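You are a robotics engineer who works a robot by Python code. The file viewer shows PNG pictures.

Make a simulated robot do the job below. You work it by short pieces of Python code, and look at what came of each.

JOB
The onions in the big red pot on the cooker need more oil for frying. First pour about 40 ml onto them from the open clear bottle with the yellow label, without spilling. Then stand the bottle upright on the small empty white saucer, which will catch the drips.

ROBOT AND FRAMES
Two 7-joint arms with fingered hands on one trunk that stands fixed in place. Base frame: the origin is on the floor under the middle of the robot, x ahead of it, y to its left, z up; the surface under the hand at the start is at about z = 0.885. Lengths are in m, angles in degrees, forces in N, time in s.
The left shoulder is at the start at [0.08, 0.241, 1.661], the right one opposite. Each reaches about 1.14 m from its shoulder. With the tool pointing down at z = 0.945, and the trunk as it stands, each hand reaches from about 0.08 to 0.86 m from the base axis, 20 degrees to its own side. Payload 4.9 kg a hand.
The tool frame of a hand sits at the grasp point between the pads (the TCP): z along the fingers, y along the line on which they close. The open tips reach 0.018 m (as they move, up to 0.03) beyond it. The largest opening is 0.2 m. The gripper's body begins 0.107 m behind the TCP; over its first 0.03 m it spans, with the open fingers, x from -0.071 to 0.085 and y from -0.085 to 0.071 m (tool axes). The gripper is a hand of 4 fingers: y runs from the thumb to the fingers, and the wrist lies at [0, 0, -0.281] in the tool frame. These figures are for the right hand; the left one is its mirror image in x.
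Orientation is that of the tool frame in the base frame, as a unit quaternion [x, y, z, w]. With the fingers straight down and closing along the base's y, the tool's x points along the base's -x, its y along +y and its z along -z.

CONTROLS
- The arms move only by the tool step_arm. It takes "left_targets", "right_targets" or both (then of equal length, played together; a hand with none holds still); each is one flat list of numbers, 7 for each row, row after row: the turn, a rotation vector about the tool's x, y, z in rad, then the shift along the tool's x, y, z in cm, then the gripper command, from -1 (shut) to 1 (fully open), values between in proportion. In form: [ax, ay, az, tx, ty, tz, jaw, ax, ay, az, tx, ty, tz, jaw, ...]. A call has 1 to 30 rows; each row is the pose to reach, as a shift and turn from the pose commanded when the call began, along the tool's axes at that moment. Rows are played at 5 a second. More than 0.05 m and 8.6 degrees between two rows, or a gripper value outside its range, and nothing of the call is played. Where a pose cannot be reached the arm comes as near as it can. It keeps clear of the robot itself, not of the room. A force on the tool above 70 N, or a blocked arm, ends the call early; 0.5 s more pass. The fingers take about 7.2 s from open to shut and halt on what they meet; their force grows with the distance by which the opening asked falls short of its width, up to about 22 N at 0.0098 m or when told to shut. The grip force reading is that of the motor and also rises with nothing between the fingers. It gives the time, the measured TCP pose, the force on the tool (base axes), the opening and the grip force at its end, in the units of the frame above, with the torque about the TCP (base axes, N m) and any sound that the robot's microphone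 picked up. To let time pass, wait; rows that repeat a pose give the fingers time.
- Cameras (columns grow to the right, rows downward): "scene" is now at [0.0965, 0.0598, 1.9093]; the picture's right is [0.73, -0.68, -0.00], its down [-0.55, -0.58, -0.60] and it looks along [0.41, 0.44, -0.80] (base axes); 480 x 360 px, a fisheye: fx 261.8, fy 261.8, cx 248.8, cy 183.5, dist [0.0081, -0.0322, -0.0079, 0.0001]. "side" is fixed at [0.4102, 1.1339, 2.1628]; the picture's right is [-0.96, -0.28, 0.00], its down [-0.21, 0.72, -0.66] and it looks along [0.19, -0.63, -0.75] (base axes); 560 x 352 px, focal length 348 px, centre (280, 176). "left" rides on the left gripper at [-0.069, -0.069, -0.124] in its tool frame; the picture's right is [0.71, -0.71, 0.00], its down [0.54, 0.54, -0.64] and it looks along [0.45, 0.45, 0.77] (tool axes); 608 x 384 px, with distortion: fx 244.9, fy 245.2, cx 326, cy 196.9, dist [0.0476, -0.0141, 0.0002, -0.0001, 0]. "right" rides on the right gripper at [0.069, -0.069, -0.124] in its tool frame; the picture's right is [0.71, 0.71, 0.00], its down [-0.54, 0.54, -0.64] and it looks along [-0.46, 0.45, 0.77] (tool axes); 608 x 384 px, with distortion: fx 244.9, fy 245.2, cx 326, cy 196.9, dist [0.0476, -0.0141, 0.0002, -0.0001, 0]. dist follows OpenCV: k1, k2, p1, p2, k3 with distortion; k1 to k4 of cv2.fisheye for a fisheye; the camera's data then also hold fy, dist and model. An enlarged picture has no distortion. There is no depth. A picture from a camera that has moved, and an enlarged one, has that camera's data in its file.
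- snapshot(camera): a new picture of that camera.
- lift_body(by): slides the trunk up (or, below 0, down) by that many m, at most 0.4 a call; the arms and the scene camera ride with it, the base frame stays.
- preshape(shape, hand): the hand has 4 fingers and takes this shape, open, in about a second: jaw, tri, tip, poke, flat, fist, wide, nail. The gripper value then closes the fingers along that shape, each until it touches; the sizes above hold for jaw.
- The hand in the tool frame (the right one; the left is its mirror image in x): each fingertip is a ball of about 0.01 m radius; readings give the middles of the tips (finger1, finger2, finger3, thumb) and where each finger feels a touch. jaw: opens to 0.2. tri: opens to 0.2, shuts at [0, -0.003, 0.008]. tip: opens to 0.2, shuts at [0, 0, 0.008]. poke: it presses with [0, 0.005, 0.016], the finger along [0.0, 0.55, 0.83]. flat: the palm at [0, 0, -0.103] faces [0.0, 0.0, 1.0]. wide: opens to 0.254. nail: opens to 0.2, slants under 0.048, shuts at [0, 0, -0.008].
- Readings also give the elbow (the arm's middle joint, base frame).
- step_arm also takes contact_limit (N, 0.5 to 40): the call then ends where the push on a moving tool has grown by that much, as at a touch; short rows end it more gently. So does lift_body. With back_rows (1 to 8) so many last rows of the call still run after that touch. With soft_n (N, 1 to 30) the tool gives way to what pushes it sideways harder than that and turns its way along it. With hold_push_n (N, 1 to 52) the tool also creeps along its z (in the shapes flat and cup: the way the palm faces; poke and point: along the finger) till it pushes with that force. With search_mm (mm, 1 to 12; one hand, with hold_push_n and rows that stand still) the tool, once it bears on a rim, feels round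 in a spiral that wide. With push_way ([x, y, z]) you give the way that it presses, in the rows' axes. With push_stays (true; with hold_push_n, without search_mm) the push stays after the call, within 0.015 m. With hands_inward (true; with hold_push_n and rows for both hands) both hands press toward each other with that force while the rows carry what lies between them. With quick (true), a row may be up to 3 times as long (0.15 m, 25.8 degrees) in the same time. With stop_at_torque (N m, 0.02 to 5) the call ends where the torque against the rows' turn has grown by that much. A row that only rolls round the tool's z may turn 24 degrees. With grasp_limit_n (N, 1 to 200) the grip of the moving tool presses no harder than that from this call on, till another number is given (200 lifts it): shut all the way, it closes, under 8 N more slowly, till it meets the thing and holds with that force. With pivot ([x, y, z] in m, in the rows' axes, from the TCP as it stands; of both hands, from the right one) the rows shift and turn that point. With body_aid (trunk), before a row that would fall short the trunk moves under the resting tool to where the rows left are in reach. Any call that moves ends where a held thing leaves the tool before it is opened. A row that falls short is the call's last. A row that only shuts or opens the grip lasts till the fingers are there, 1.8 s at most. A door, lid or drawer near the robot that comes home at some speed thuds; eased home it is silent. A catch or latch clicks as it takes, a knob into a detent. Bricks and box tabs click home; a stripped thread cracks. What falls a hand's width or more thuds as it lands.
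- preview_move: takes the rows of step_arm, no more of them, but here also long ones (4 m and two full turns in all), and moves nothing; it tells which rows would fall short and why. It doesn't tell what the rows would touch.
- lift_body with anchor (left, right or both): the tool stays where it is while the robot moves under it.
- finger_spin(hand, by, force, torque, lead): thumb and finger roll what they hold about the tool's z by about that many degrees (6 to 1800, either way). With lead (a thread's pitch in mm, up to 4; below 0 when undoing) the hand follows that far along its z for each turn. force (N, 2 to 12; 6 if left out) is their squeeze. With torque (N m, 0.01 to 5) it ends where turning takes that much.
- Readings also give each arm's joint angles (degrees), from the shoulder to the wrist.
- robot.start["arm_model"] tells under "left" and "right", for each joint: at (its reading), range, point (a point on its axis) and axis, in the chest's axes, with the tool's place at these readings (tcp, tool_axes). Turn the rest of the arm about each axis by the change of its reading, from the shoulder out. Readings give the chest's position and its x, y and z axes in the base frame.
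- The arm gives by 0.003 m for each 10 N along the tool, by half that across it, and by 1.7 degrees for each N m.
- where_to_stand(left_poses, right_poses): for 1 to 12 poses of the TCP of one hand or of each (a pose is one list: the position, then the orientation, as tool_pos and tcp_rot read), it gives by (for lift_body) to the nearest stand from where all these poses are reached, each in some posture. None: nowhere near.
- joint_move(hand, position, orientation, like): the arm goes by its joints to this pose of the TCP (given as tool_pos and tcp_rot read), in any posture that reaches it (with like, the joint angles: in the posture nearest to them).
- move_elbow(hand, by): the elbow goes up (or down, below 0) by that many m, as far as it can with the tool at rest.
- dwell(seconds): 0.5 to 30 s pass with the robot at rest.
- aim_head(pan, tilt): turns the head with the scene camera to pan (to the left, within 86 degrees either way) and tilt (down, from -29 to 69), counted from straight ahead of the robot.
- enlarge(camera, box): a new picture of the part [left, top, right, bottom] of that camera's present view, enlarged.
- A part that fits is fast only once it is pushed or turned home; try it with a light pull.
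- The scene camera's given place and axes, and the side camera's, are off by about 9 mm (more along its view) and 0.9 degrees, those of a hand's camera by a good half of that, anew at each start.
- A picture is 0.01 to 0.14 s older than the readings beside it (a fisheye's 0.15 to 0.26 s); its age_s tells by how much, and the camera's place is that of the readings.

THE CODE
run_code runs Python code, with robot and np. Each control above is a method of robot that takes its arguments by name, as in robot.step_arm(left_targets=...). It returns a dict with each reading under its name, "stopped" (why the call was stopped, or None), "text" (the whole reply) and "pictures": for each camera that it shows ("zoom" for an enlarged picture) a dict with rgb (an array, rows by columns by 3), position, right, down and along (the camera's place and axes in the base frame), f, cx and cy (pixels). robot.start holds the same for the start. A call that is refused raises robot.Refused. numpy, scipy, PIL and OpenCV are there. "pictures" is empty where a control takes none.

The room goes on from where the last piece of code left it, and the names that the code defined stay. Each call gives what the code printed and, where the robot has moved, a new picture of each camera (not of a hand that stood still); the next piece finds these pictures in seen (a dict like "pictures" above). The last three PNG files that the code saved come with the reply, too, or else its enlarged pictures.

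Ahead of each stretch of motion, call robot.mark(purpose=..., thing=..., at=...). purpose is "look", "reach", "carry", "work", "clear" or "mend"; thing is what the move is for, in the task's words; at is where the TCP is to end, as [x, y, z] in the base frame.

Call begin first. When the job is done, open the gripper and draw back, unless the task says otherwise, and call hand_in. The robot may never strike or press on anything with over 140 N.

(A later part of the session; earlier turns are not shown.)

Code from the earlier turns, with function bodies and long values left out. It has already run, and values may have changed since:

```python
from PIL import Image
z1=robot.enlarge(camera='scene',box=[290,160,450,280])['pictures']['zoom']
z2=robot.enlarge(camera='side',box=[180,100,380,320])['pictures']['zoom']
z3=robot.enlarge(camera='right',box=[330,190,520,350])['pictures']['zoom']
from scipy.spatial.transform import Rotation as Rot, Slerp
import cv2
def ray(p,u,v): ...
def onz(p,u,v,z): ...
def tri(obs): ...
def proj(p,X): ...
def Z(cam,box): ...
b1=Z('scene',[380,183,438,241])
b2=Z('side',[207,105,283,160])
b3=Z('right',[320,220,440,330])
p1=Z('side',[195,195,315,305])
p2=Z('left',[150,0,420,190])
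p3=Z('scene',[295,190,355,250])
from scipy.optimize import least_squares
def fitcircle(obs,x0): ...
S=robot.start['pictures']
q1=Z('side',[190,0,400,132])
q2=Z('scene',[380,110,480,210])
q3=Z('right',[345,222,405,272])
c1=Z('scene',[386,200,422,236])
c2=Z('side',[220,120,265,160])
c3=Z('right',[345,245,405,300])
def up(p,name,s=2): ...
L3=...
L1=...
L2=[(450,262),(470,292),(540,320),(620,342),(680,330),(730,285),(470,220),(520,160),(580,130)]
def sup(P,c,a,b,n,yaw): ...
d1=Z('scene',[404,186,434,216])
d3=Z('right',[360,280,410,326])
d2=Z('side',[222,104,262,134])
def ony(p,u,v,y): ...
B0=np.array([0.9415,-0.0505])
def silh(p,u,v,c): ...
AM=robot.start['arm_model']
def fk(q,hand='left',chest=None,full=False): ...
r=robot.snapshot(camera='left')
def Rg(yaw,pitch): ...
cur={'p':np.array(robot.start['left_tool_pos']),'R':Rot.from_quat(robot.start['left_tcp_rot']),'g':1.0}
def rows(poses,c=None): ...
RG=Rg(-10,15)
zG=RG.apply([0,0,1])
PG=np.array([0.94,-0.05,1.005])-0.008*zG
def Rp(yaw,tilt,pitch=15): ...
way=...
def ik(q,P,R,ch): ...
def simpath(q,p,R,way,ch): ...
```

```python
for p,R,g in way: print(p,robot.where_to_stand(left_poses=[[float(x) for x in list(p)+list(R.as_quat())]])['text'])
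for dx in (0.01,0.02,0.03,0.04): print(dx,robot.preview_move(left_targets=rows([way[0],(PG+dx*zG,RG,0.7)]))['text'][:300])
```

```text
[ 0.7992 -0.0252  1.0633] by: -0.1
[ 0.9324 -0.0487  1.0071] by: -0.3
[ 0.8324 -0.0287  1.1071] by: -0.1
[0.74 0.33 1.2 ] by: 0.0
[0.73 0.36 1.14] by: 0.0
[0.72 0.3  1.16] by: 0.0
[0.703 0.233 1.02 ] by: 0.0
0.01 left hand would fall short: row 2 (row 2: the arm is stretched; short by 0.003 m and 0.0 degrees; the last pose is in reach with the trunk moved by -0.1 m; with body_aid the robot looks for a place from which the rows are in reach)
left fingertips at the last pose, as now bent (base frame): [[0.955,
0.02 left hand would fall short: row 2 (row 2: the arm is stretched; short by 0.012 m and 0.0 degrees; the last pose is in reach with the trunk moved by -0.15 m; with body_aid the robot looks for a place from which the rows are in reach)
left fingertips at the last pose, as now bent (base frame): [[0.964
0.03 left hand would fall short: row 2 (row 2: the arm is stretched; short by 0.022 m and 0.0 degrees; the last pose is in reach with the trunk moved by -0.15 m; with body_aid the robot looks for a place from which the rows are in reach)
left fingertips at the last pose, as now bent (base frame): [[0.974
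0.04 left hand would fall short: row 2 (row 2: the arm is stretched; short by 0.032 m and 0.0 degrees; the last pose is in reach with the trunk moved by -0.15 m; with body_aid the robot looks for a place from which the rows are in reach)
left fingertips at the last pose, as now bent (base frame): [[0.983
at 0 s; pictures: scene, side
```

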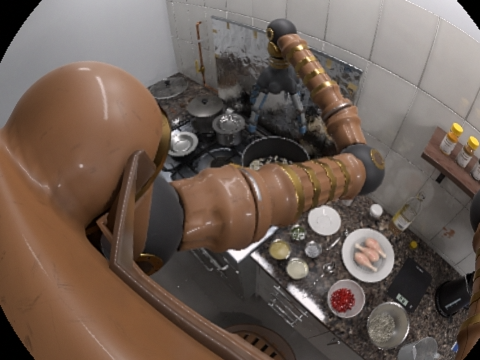

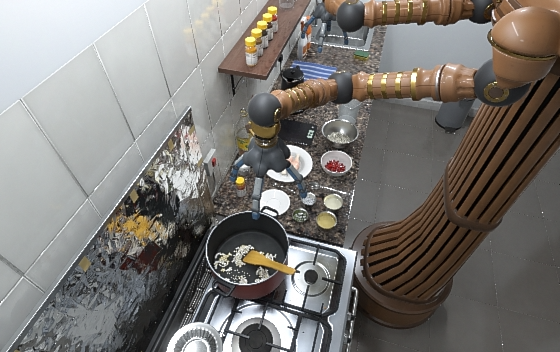

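```python
def ease(s): return s*s*(3-2*s)
last=None
def show(r):
    print({k:r[k] for k in r if k in('stopped','time_s','chest position') or k.startswith('left')})
def go(poses,quiet=False,**kw):
    global last
    r=robot.step_arm(left_targets=rows(poses),**kw); last=r
    if r['stopped'] is None:
        cur['p']=np.array(poses[-1][0]);cur['R']=poses[-1][1];cur['g']=poses[-1][2]
    else:
        cur['p']=np.array(r['left_tool_pos']);cur['R']=Rot.from_quat(r['left_tcp_rot']);print('STOP',r['text'])
    if not quiet:
        show(r);print('err',np.array(r['left_tool_pos'])-cur['p'],np.degrees((Rot.from_quat(r['left_tcp_rot'])*cur['R'].inv()).as_rotvec()))
    return r
def bez(P,s):
    P=[np.array(p,float) for p in P]
    while len(P)>1: P=[a+(b-a)*s for a,b in zip(P,P[1:])]
    return P[0]
def path(ctrl,R1,g1,n):
    sl=Slerp([0,1],Rot.concatenate([cur['R'],R1]))
    return [(bez([cur['p']]+list(ctrl),ease(s)),sl(ease(s)),cur['g']+(g1-cur['g'])*s) for s in np.linspace(0,1,n+1)[1:]]
PRE=PG-0.13*zG
robot.mark(purpose='reach',thing='open clear bottle with the yellow label',at=[float(x) for x in PRE])
r=robot.lift_body(by=-0.1); print(r['text'])
cur['p']=np.array(r['left_tool_pos']);cur['R']=Rot.from_quat(r['left_tcp_rot'])
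ps=path([PRE-0.09*zG+[0,0.06,0.04],PRE],RG,0.7,22)
pv=robot.preview_move(left_targets=rows(ps))['text'];print(pv)
if r['stopped'] is None and pv.startswith('every'): r=go(ps)
```

```text
time_s: 1.8
left_tool_pos: [0.6359, 0.5058, 1.2666]
left_tcp_rot: [0.001, 1.0, 0.0, -0.001]
left_wrist_force: [-0.9, -0.5, -1.1]
left_torque: [-0.02, 0.01, 0.05]
left_gripper_width: 0.1998
left_grasp_force: 0.0
left_shape: jaw
left_fingertips: [[-0.1101, -0.0001, 0.0069], [-0.0001, 0.1101, 0.0081], [0.1095, 0.0002, 0.0082], [0.0001, -0.11, 0.008]]
left_joint angles: [-18.5, 67.2, 69.5, 101.5, -69.7, -113.2, 15.4]
left_elbow: [0.4875, 0.144, 1.4009]
right_tool_pos: [0.67, -0.5238, 1.2127]
right_tcp_rot: [0.0, 1.0, 0.0, -0.001]
right_wrist_force: [0.5, 0.5, 0.2]
right_torque: [0.0, -0.02, 0.02]
right_gripper_width: 0.1998
right_grasp_force: 0.1
right_shape: jaw
right_fingertips: [[0.1091, -0.0003, 0.0087], [0.0002, 0.1086, 0.0083], [-0.1088, 0.0006, 0.0084], [0.0002, -0.1101, 0.0079]]
right_joint angles: [-18.8, 83.9, 91.8, 93.3, 96.5, 88.5, 15.3]
right_elbow: [0.514, -0.1373, 1.5106]
trunk travel left (down, up): [-0.579, 0.261]
chest position: [0.0087, -0.0004, 1.5601]
chest axes: [[1.0, 0.0, -0.0055], [0.0, 1.0, 0.0], [0.0055, 0.0, 1.0]]
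head pan, tilt: [46.9, 52.9]
every row is in reach
left fingertips at the last pose, as now bent (base frame): [[0.823, -0.109, 1.114], [0.849, 0.044, 1.114], [0.81, 0.051, 0.964], [0.783, -0.102, 0.964]]
{'stopped': None, 'time_s': 7.1, 'left_tool_pos': [0.806, -0.0262, 1.042], 'left_tcp_rot': [0.365, 0.704, 0.184, 0.58], 'left_wrist_force': [0.6, -0.4, -0.3], 'left_torque': [-0.03, 0.01, -0.02], 'left_gripper_width': 0.169, 'left_grasp_force': 0.1, 'left_shape': 'jaw', 'left_fingertips': [[-0.0949, 0.0011, 0.008], [0.0001, 0.095, 0.0076], [0.0953, 0.0, 0.0081], [0.0007, -0.0953, 0.0079]], 'left_joint angles': [-89.5, 25.0, 88.2, 88.8, 4.1, -16.5, 14.9], 'left_elbow': [0.1224, 0.0526, 1.1576], "left joints allow a turn about the tool's z of": [250.0, -200.0], 'chest position': [0.0067, -0.0024, 1.5599]}
err [-0.0027  0.0007  0.0013] [ 0.0061 -0.0011  0.1943]
at 7 s; pictures: scene, right, left, side
```

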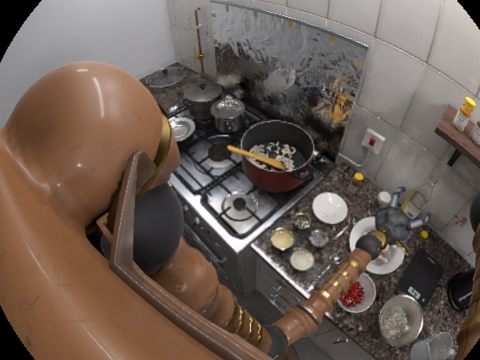

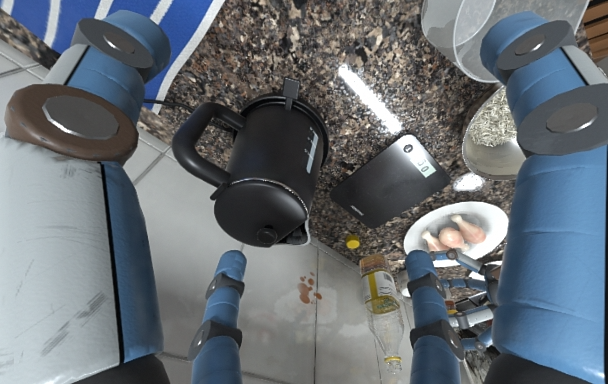

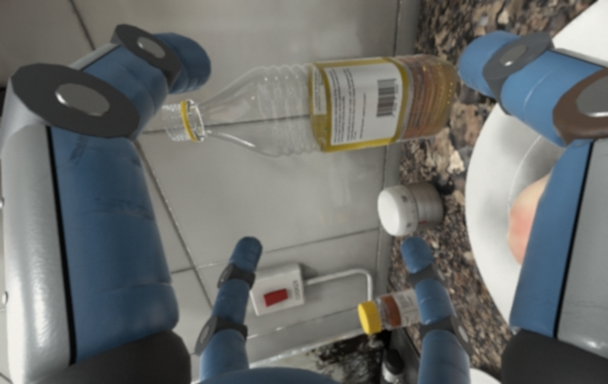

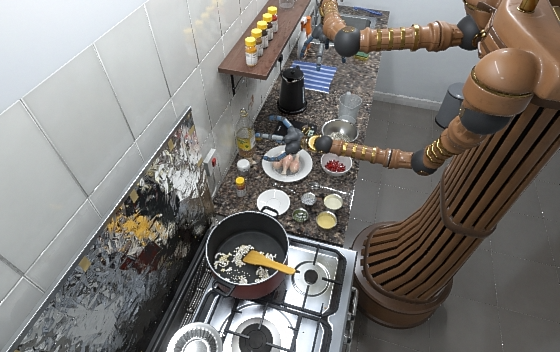

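```python
S1=dict(seen); rpre=last
e1=Z('left',[155,15,465,200]); e2=Z('left',[370,45,470,150]); e3=Z('side',[215,103,315,168]); e4=Z('right',[340,245,440,384]); e5=Z('scene',[370,170,445,245])
up(e1,'a.png');up(e2,'b.png');up(e3,'c.png')
```

```text
at 7 s; pictures: a.png, b.png, c.png
```

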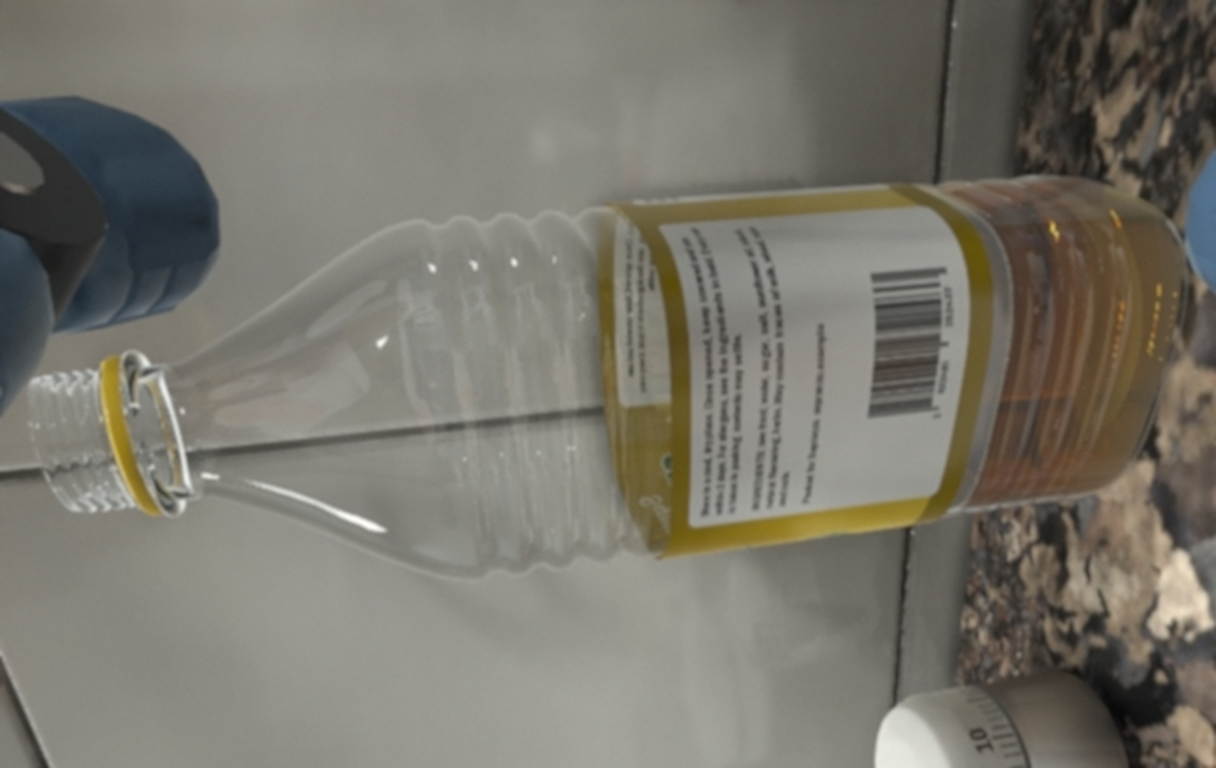

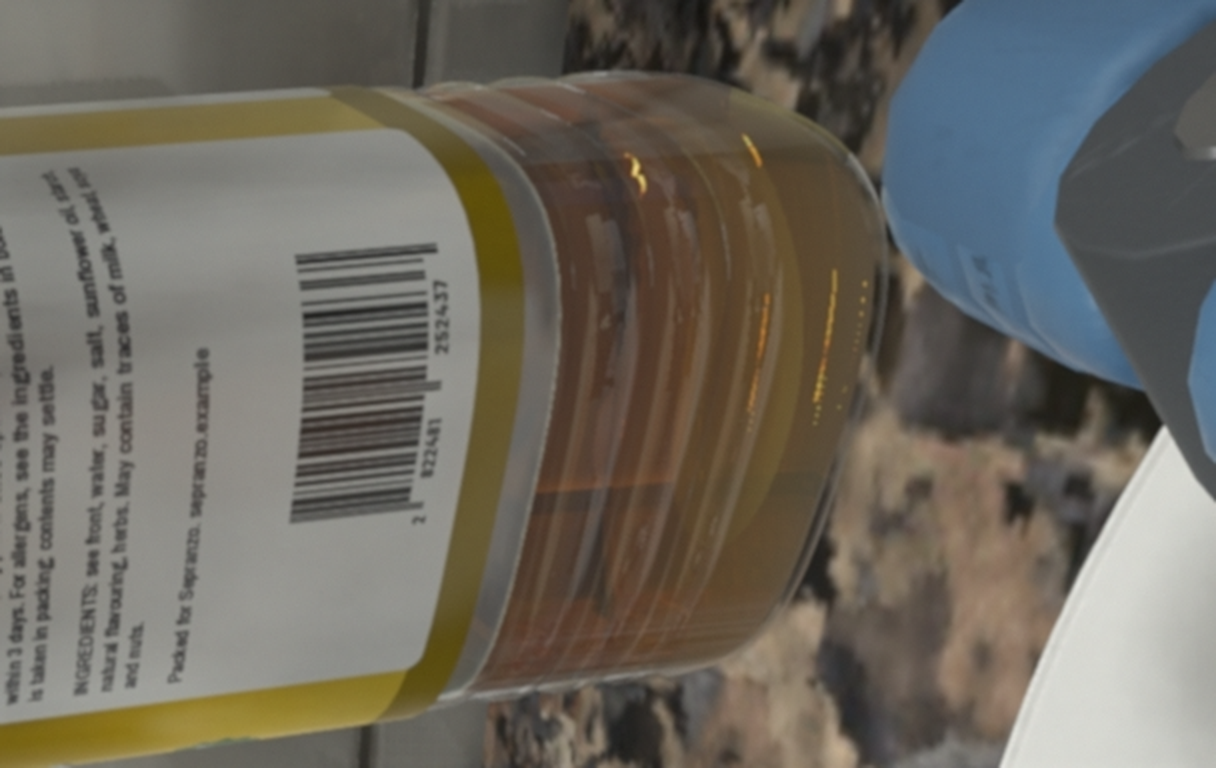

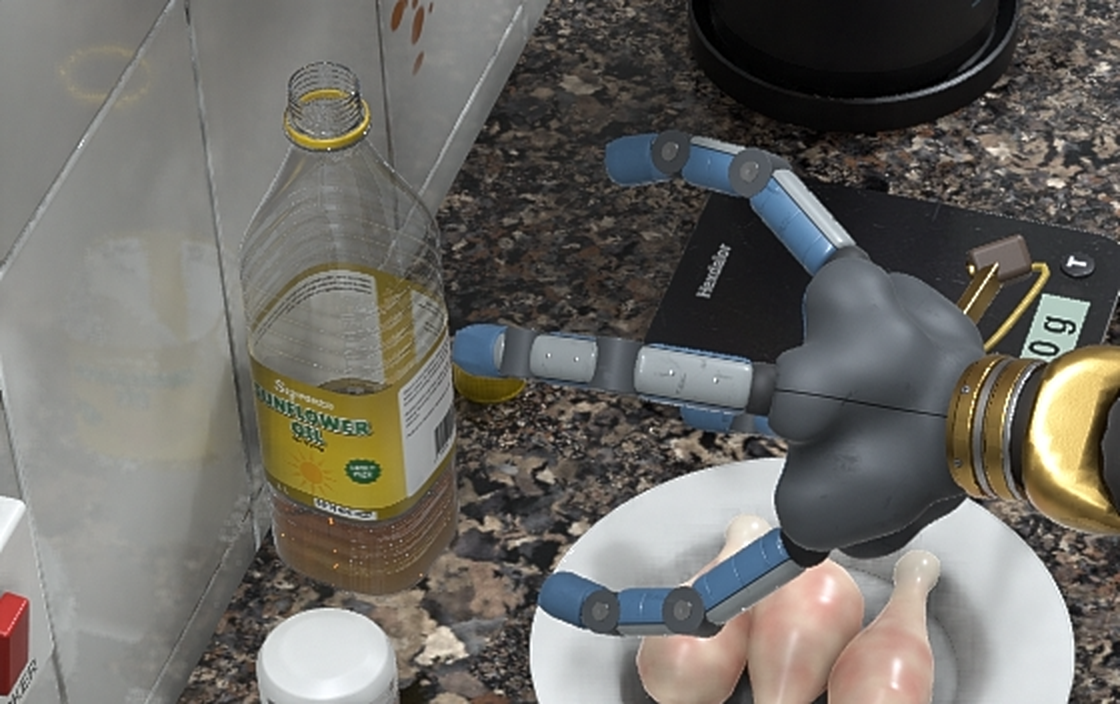

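```python
def pose(r): return np.array(r['left_tool_pos']),Rot.from_quat(r['left_tcp_rot'])
def tips(r):
    p,R=pose(r); return p+R.apply(np.array(r['left_fingertips']))
T=tips(rpre);print(T)
def over(p,name,pts=(),balls=(),lines=(),s=2):
    im=cv2.resize(np.ascontiguousarray(p['rgb']),None,fx=s,fy=s,interpolation=cv2.INTER_CUBIC)
    for X in pts:
        u,v=proj(p,X)[0]*s; cv2.circle(im,(int(u),int(v)),2,(255,0,0),-1)
    for X in balls:
        o=np.array(p['position']);d=X-o;d/=np.linalg.norm(d);a=np.cross(d,[0.3,0.2,0.9]);a/=np.linalg.norm(a);b=np.cross(d,a)
        t=np.linspace(0,6.283,30)[:,None]
        cv2.polylines(im,[(proj(p,X+0.01*(np.cos(t)*a+np.sin(t)*b))*s*16).astype(np.int32)],True,(255,0,0),1,cv2.LINE_AA,4)
    for L in lines:
        cv2.polylines(im,[(proj(p,L)*s*16).astype(np.int32)],False,(0,255,0),1,cv2.LINE_AA,4)
    Image.fromarray(im).save(name)
over(e3,'a.png',balls=T);over(S1['left'],'b.png',balls=T);over(e5,'c.png',balls=T)
```

```text
[[ 0.8196 -0.0959  1.1055]
 [ 0.8418  0.0358  1.1049]
 [ 0.808   0.0418  0.9748]
 [ 0.7848 -0.0904  0.9744]]
at 7 s; pictures: a.png, b.png, c.png
```

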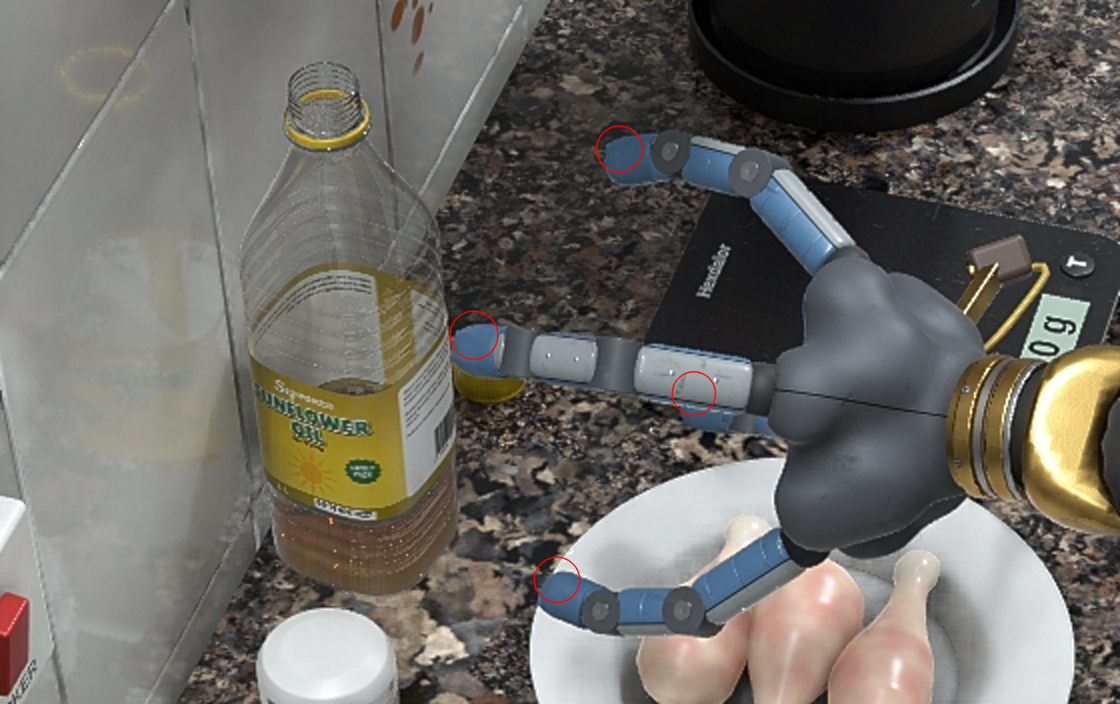

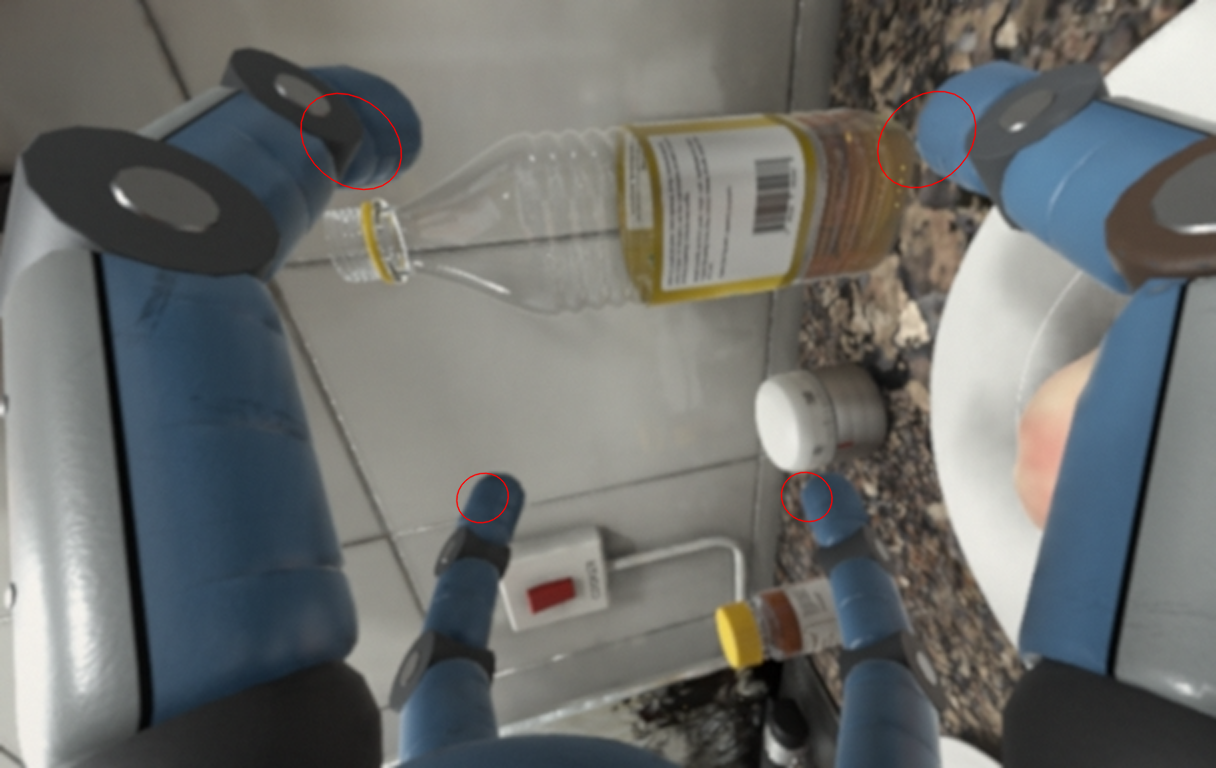

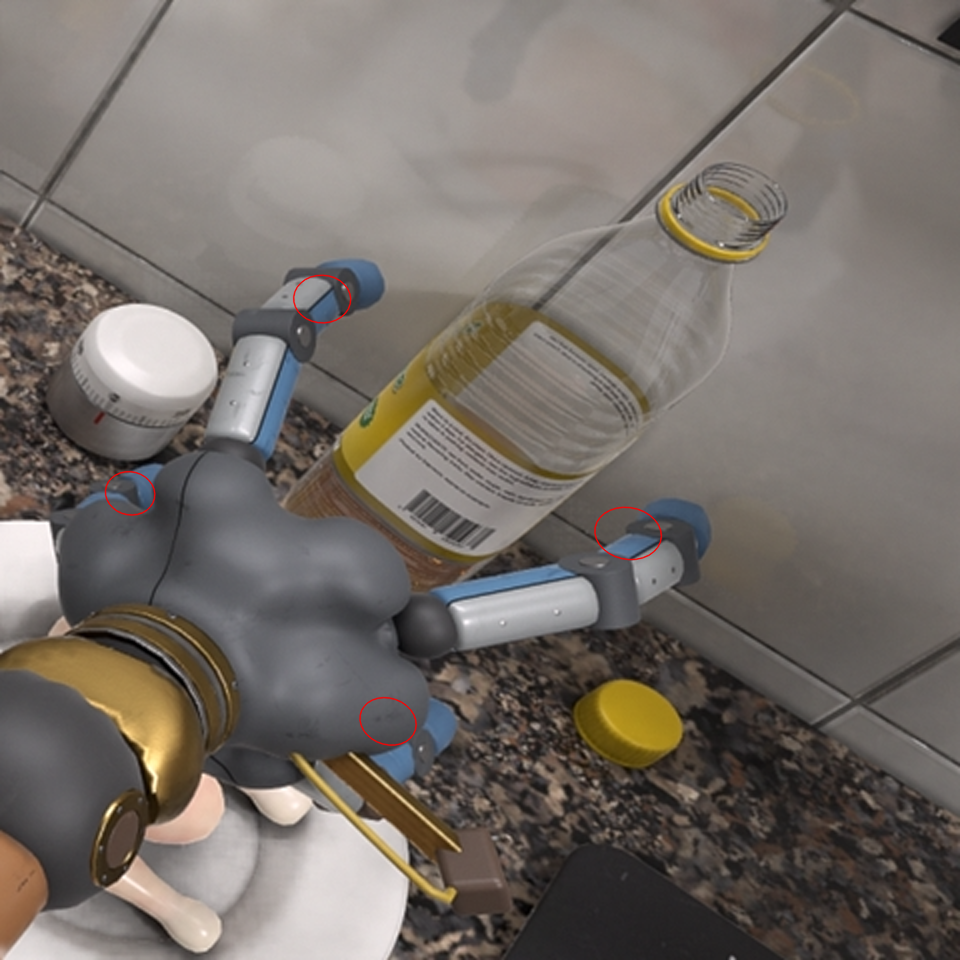

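```python
def H(p,u,v): return (p,u/2,v/2)
camof={}
for n,L in dict(scene=[z1,b1,p3,q2,c1,d1,e5,S['scene'],S1['scene']],side=[z2,b2,p1,q1,c2,d2,e3,S['side'],S1['side']],right=[z3,b3,q3,c3,d3,e4,S['right'],S1['right']],left=[p2,e1,e2,S['left'],S1['left']]).items():
    for p in L: p['cam']=n
known=[(T[0],[H(e3,628,161),H(S1['left'],372,122),H(e5,677,526)]),(T[1],[H(e3,477,350),H(S1['left'],498,499),H(e5,355,284)]),(T[2],[H(e3,563,594),H(S1['left'],829,499)]),(T[3],[H(e3,701,406),H(S1['left'],967,122),H(e5,429,722)])]
feat=dict(ring=[H(e3,328,119),H(e5,715,222),H(d1,497,413),H(d2,595,235),H(e1,132,436),H(d3,591,562)],
 bl=[H(e1,868,417),H(e2,291,522),H(e5,420,490),H(c1,354,548),(q3,381,224),H(c3,750,98)],
 br=[H(e1,872,273),H(e2,296,255),H(e5,496,530),H(c1,468,617),(q3,329,198),H(c3,654,42)],
 wl=[H(e1,691,527),H(e5,432,399),H(c1,363,407),H(e3,398,390)],
 timer=[H(e3,329,657),H(e5,150,347),(z1,200,194)],cap=[H(e5,633,718),(b1,266,423),(z3,124,67)],
 spice=[H(S1['left'],730,637),(z2,216,128)],saucer=[(p3,221,241),(z3,429,130),(z2,269,165)],
 sp1=[(p1,407,245),(p2,391,347)],sp2=[(p1,243,208),(p2,283,36)],burner=[(p1,459,259),(p2,482,213)],on=[(p1,178,240),(p2,190,43)],
 sh1=[(q2,151,236),(q1,205,199)],sh2=[(q2,218,156),(q1,75,180)])
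names=['scene','side','right','left']
def corr(p,x):
    M=np.stack([p['right'],p['down'],p['along']],1); q=dict(p)
    q['position']=np.array(p['position'])+M@x[:3]; M2=M@Rot.from_rotvec(x[3:]).as_matrix()
    q['right'],q['down'],q['along']=M2.T; return q
def bundle():
    keys=list(feat)
    x0=np.r_[np.zeros(24),np.concatenate([tri(feat[k])[0] for k in keys])]
    def res(x):
        out=[]
        for i,n in enumerate(names):
            s=1 if i<2 else 0.55
            out+=list(x[6*i:6*i+3]/(0.006*s))+list(x[6*i+3:6*i+6]/np.radians(0.55*s))
        def ob(X,L,sig):
            for p,u,v in L:
                i=names.index(p['cam']); o,d=ray(corr(p,x[6*i:6*i+6]),u,v); out.extend(np.cross(X-o,d)/sig)
        for X,L in known: ob(X,L,0.001)
        for j,k in enumerate(keys): ob(x[24+3*j:27+3*j],feat[k],0.001)
        return np.array(out)
    r=least_squares(res,x0)
    print('cost',r.cost,np.abs(r.fun).max())
    for i,n in enumerate(names): CAL[n]=r.x[6*i:6*i+6]; print(n,CAL[n][:3],np.degrees(CAL[n][3:]))
    for j,k in enumerate(keys): FP[k]=r.x[24+3*j:27+3*j];print(k,FP[k])
CAL={};FP={};bundle()
def C(p,cam=None): return corr(p,CAL[cam or p['cam']])
def Z(cam,box):
    p=robot.enlarge(camera=cam,box=[int(b) for b in box])['pictures']['zoom'];p['cam']=cam;return p
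Le1=[(612,206),(645,235),(665,300),(672,400),(670,500),(662,556),(630,520),(608,440),(598,300),(600,230)]
Le3=[(251,345),(275,372),(340,395),(400,380),(432,350),(447,315),(425,290),(380,275),(325,264),(285,280),(260,310)]
ob=[(C(p),u/2,v/2) for p,L in ((c2,L2),(c3,L3),(e3,Le3)) for u,v in L]
r=least_squares(lambda x:[sup(onz(p,u,v,x[5]),x[:2],x[2],x[2],x[3],x[4]) for p,u,v in ob],[0.94,-0.05,0.04,3,-0.15,1.02]);print(r.x,np.degrees(r.x[4]),np.abs(r.fun).max())
```

```text
cost 42.451166232261244 2.903897123838869
scene [0.0026 0.0063 0.0174] [ 0.3412 -0.1871  0.3825]
side [-0.0047  0.0054 -0.0033] [0.357  0.0604 0.052 ]
right [ 0.0044 -0.0029  0.0031] [0.1069 0.1127 0.4613]
left [-0.0073  0.0009  0.006 ] [-0.0815  0.0803  0.1637]
ring [ 0.9382 -0.047   1.1404]
bl [ 0.8987 -0.0418  0.9704]
br [ 0.9005 -0.0731  0.9717]
wl [ 0.9043 -0.019   1.015 ]
timer [0.906  0.0813 0.944 ]
cap [ 0.9203 -0.1695  0.8988]
spice [0.8689 0.218  0.9862]
saucer [0.7098 0.2341 0.8939]
sp1 [0.5143 0.6278 1.0969]
sp2 [0.7399 0.5439 0.9047]
burner [0.4673 0.5199 0.8765]
on [0.7985 0.6084 0.91  ]
sh1 [0.7833 0.0514 1.4344]
sh2 [0.9822 0.0503 1.43  ]
[ 0.9387 -0.0471  0.0404  3.1628 -0.1947  1.0206] -11.15813222938284 0.002494157858366619
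at 7 s; pictures: none, as the robot has not moved
```

```python
B0=np.array([0.9385,-0.047]); YAW=np.radians(-10)
def sect(a,n,h,N=120):
    t=np.linspace(0,2*np.pi,N+1); rr=a/(abs(np.cos(t))**n+abs(np.sin(t))**n)**(1/n)
    return np.stack([rr*np.cos(t),rr*np.sin(t),np.full(N+1,h)],1)
def W0(X,c=None,yaw=None): return Rot.from_euler('z',YAW if yaw is None else yaw).apply(X)+np.r_[B0 if c is None else c,0.885]
def curvedist(p,L3d,uv):
    Q=proj(p,L3d); A=Q[:-1];D=Q[1:]-A; out=[]
    for w in uv:
        t=np.clip(((w-A)*D).sum(1)/(D*D).sum(1),0,1); d=np.linalg.norm(A+D*t[:,None]-w,axis=1); i=d.argmin()
        out.append(d[i]*np.sign(D[i,0]*(w-A[i])[1]-D[i,1]*(w-A[i])[0]))
    return np.array(out)
oil2=[(440,108),(500,150),(540,200),(557,270),(557,360),(540,480),(515,590),(490,660)]
lb2=[(400,100),(470,148),(510,210),(524,290),(518,390),(500,510),(475,620),(445,685)]
base2=[(885,260),(878,340),(850,440),(820,530),(790,595)]
def f(x):
    c=x[:2];a=x[2];n=x[3];yw=x[4]
    o=[]
    for p,L in ((c2,L2),(c3,L3),(e3,Le3),(e1,Le1)):
        P=C(p); o+=list(curvedist(P,W0(sect(a,n,x[5]),c,yw),np.array(L)/2)*np.linalg.norm(P['position']-[0.94,-0.05,1])/P['f']*1000)
    P=C(e2);k=0.25/P['f']*1000
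    o+=list(curvedist(P,W0(sect(a,n,x[6]),c,yw),np.array(lb2)/2)*k)+list(curvedist(P,W0(sect(a-0.001,n,x[7]),c,yw),np.array(oil2)/2)*k)
    return o
r=least_squares(f,[0.9385,-0.047,0.04,3.3,YAW,0.135,0.07,0.065],x_scale=[1e-3,1e-3,1e-3,.1,.01,1e-3,1e-3,1e-3]);print(r.x,np.degrees(r.x[4]),np.round(r.fun,1))
bx=r.x
prof=[(0.0,0.035,3.4),(0.006,0.0393,3.4),(0.012,0.040,3.4),(bx[7],0.039,3.4),(bx[6],0.04,3.4),(bx[5],0.04,3.4),(0.18,0.04,3.4),(0.19,0.0385,3.2),(0.2,0.035,3.0),(0.21,0.0305,2.7),(0.22,0.0255,2.5),(0.23,0.021,2.3),(0.24,0.0165,2.1),(0.247,0.0148,2),(0.275,0.0148,2)]
Ls=[W0(sect(a,n,h),bx[:2],bx[4]) for h,a,n in prof]
over(C(e1),'a.png',lines=Ls);over(C(e3),'b.png',lines=Ls);over(C(e4),'c.png',lines=Ls)
```

```text
[ 0.9387 -0.0471  0.0403  3.1373 -0.1861  0.1352  0.0564  0.0507] -10.661885075505895 [-0.8 -0.4 -1.1 -0.3  0.2  0.2 -1.9 -0.8  0.3  1.7  1.2  0.2 -0.4 -0.3  0.  -1.8 -1.6 -1.1  1.1  1.4  1.3  0.5  0.3  0.6  0.3 -0.2 -1.9 -0.2  0.5 -0.   1.4
  0.8  0.  -1.1  0.5  2.1  1.1 -0.8  1.   0.9  0.7  0.2  0.3  0.2 -0.7 -0.7 -1.2  0.1 -0.4 -0.1 -0.2 -0.3  0.3  0.5  0.1  0.1 -0.7 -0.3 -0.3 -0.2  0.4  0.5
  0.6]
at 7 s; pictures: a.png, b.png, c.png
```

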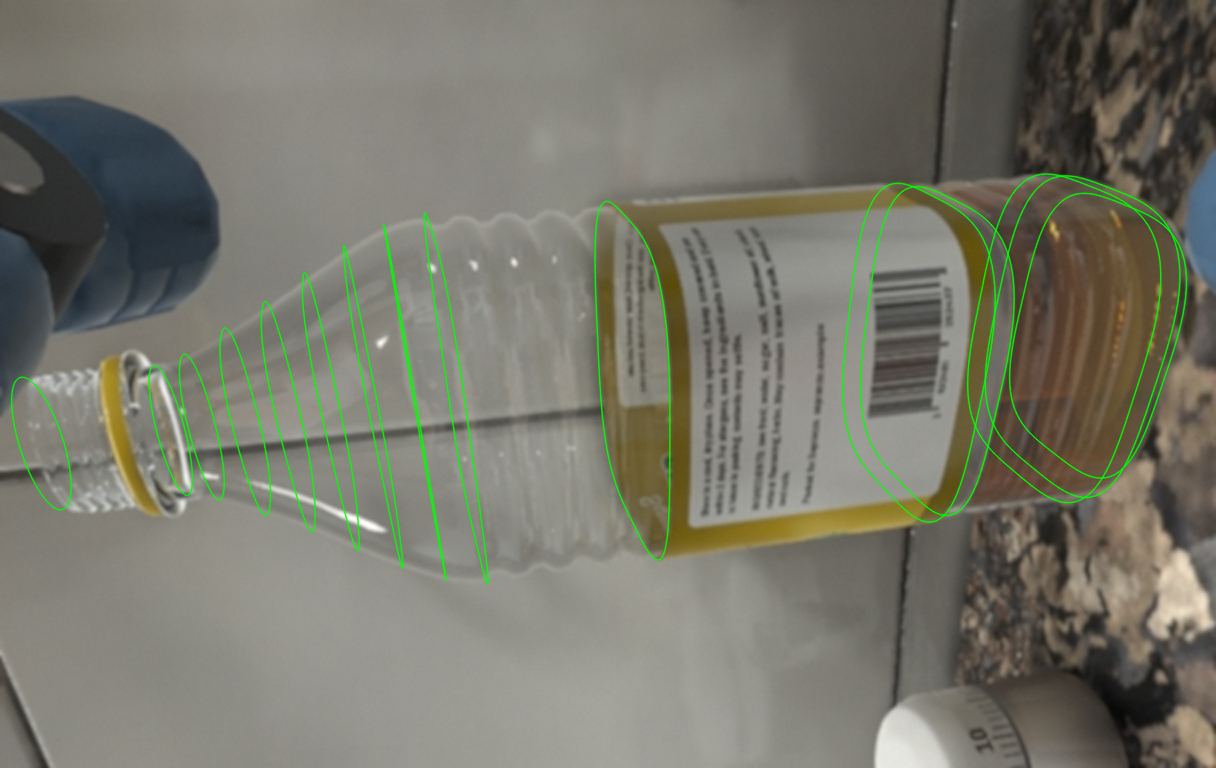

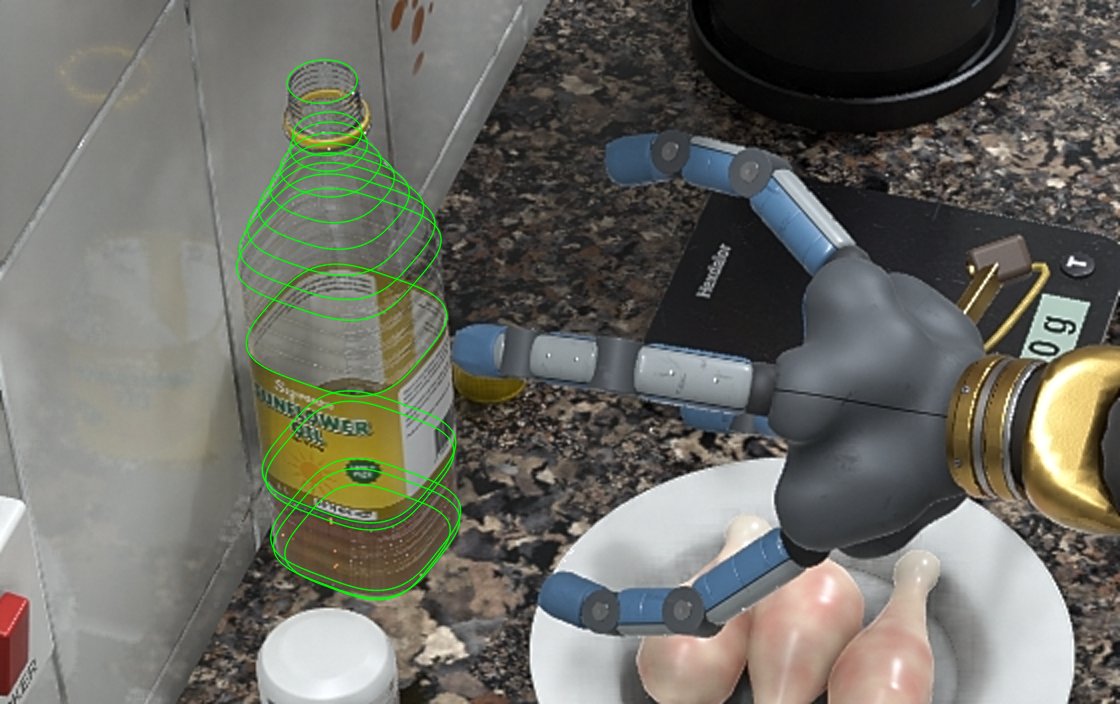

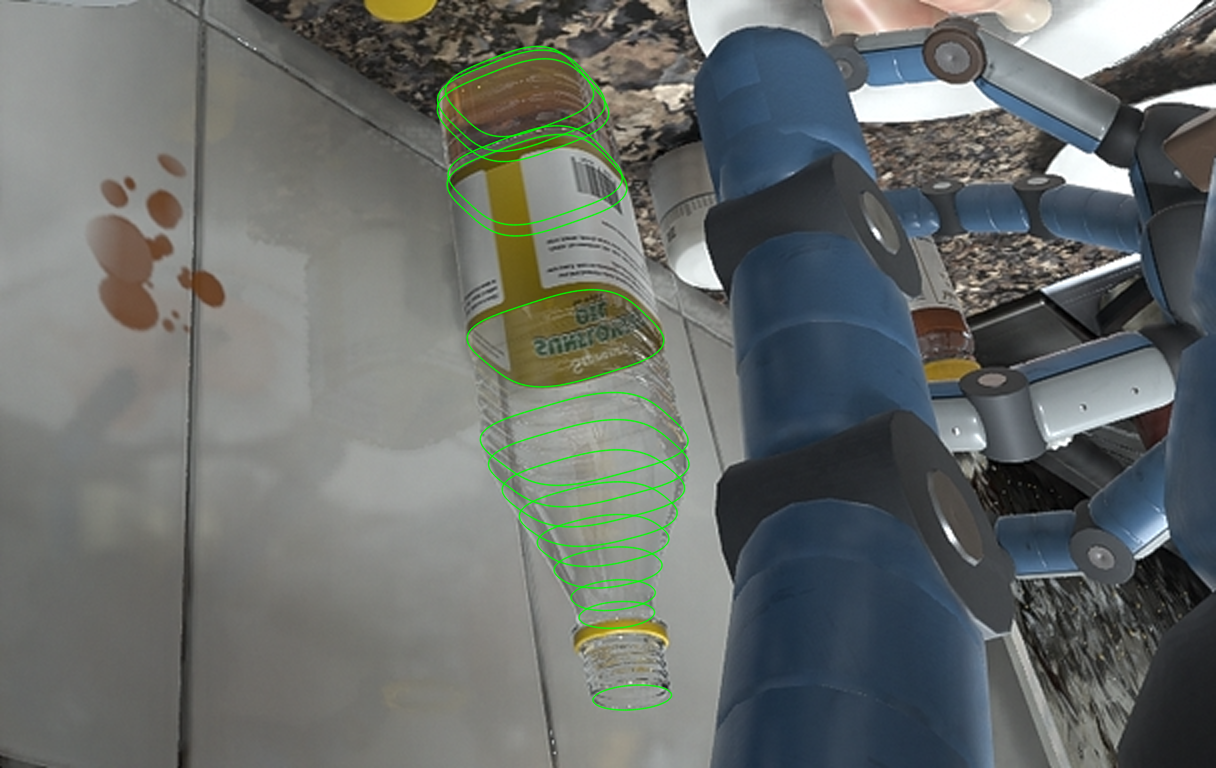

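```python
RG=Rg(-10.5,15); zG=RG.apply([0,0,1])
PG=np.array([0.9385,-0.047,1.005])-0.008*zG
off=np.array([0.002,-0.0007,-0.0013])
robot.mark(purpose='reach',thing='open clear bottle with the yellow label',at=[float(x) for x in PG])
r=go(path([PG+off],RG,0.58,10))
print(tips(r))
f1=Z('side',[215,103,315,180]);f2=Z('scene',[370,170,445,245]);f3=Z('right',[340,245,440,384])
```

```text
{'stopped': None, 'time_s': 9.7, 'left_tool_pos': [0.9335, -0.0453, 1.006], 'left_tcp_rot': [0.367, 0.703, 0.183, 0.581], 'left_wrist_force': [0.1, 0.6, 0.1], 'left_torque': [0.02, 0.02, -0.01], 'left_gripper_width': 0.1576, 'left_grasp_force': 0.0, 'left_shape': 'jaw', 'left_fingertips': [[-0.0883, -0.0001, 0.0096], [0.0002, 0.0889, 0.0078], [0.0887, 0.0009, 0.0079], [0.0002, -0.0886, 0.0088]], 'left_joint angles': [-50.8, 31.2, 53.4, 59.2, 13.2, -6.0, 6.0], 'left_elbow': [0.2631, 0.0667, 1.1933], "left joints allow a turn about the tool's z of": [360.0, -280.0], 'chest position': [0.0071, -0.0013, 1.5594]}
err [0.0006 0.001  0.0002] [ 0.0372 -0.0645  0.4035]
[[ 0.9475 -0.1113  1.0637]
 [ 0.9679  0.0125  1.0646]
 [ 0.9364  0.0186  0.944 ]
 [ 0.915  -0.1054  0.943 ]]
at 10 s; pictures: scene, left, side, 046_zoom.png, 047_zoom.png, 048_zoom.png
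```

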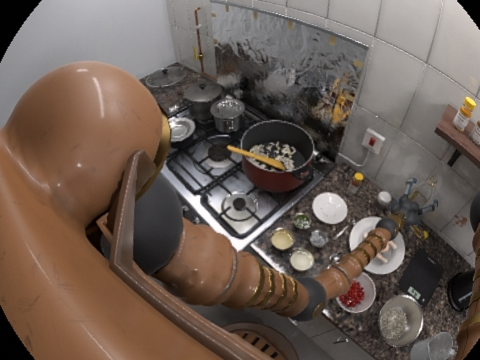

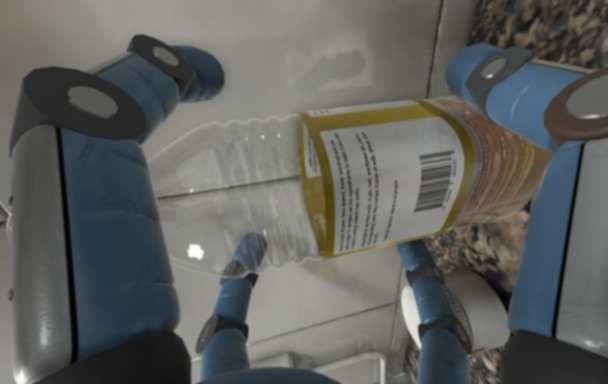

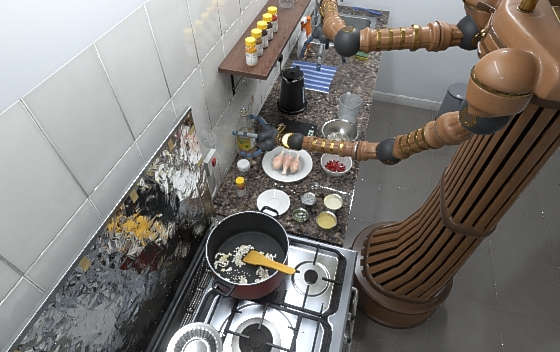

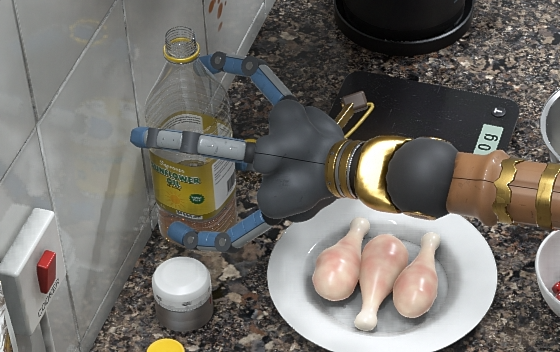

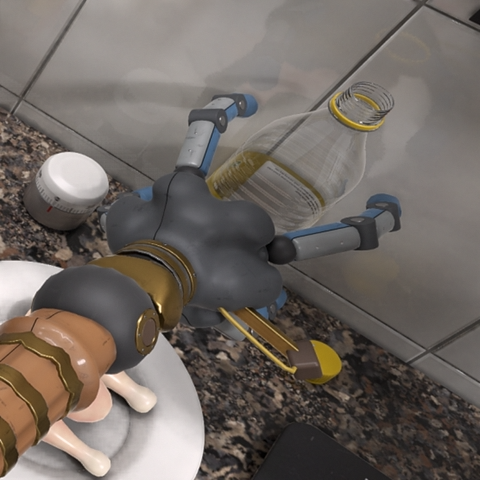

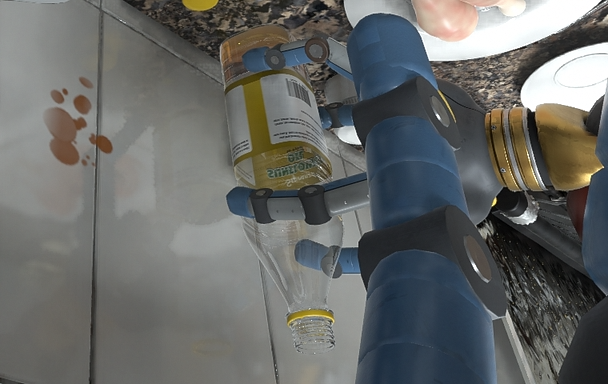

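```python
S2=dict(seen); rin=last
over(C(S2['left'],'left'),'a.png',lines=Ls,balls=tips(rin));over(C(f1),'b.png',lines=Ls[-1:],balls=tips(rin))
g0=Z('left',[400,85,560,235]);up(g0,'c.png')
```

```text
at 10 s; pictures: a.png, b.png, c.png
```

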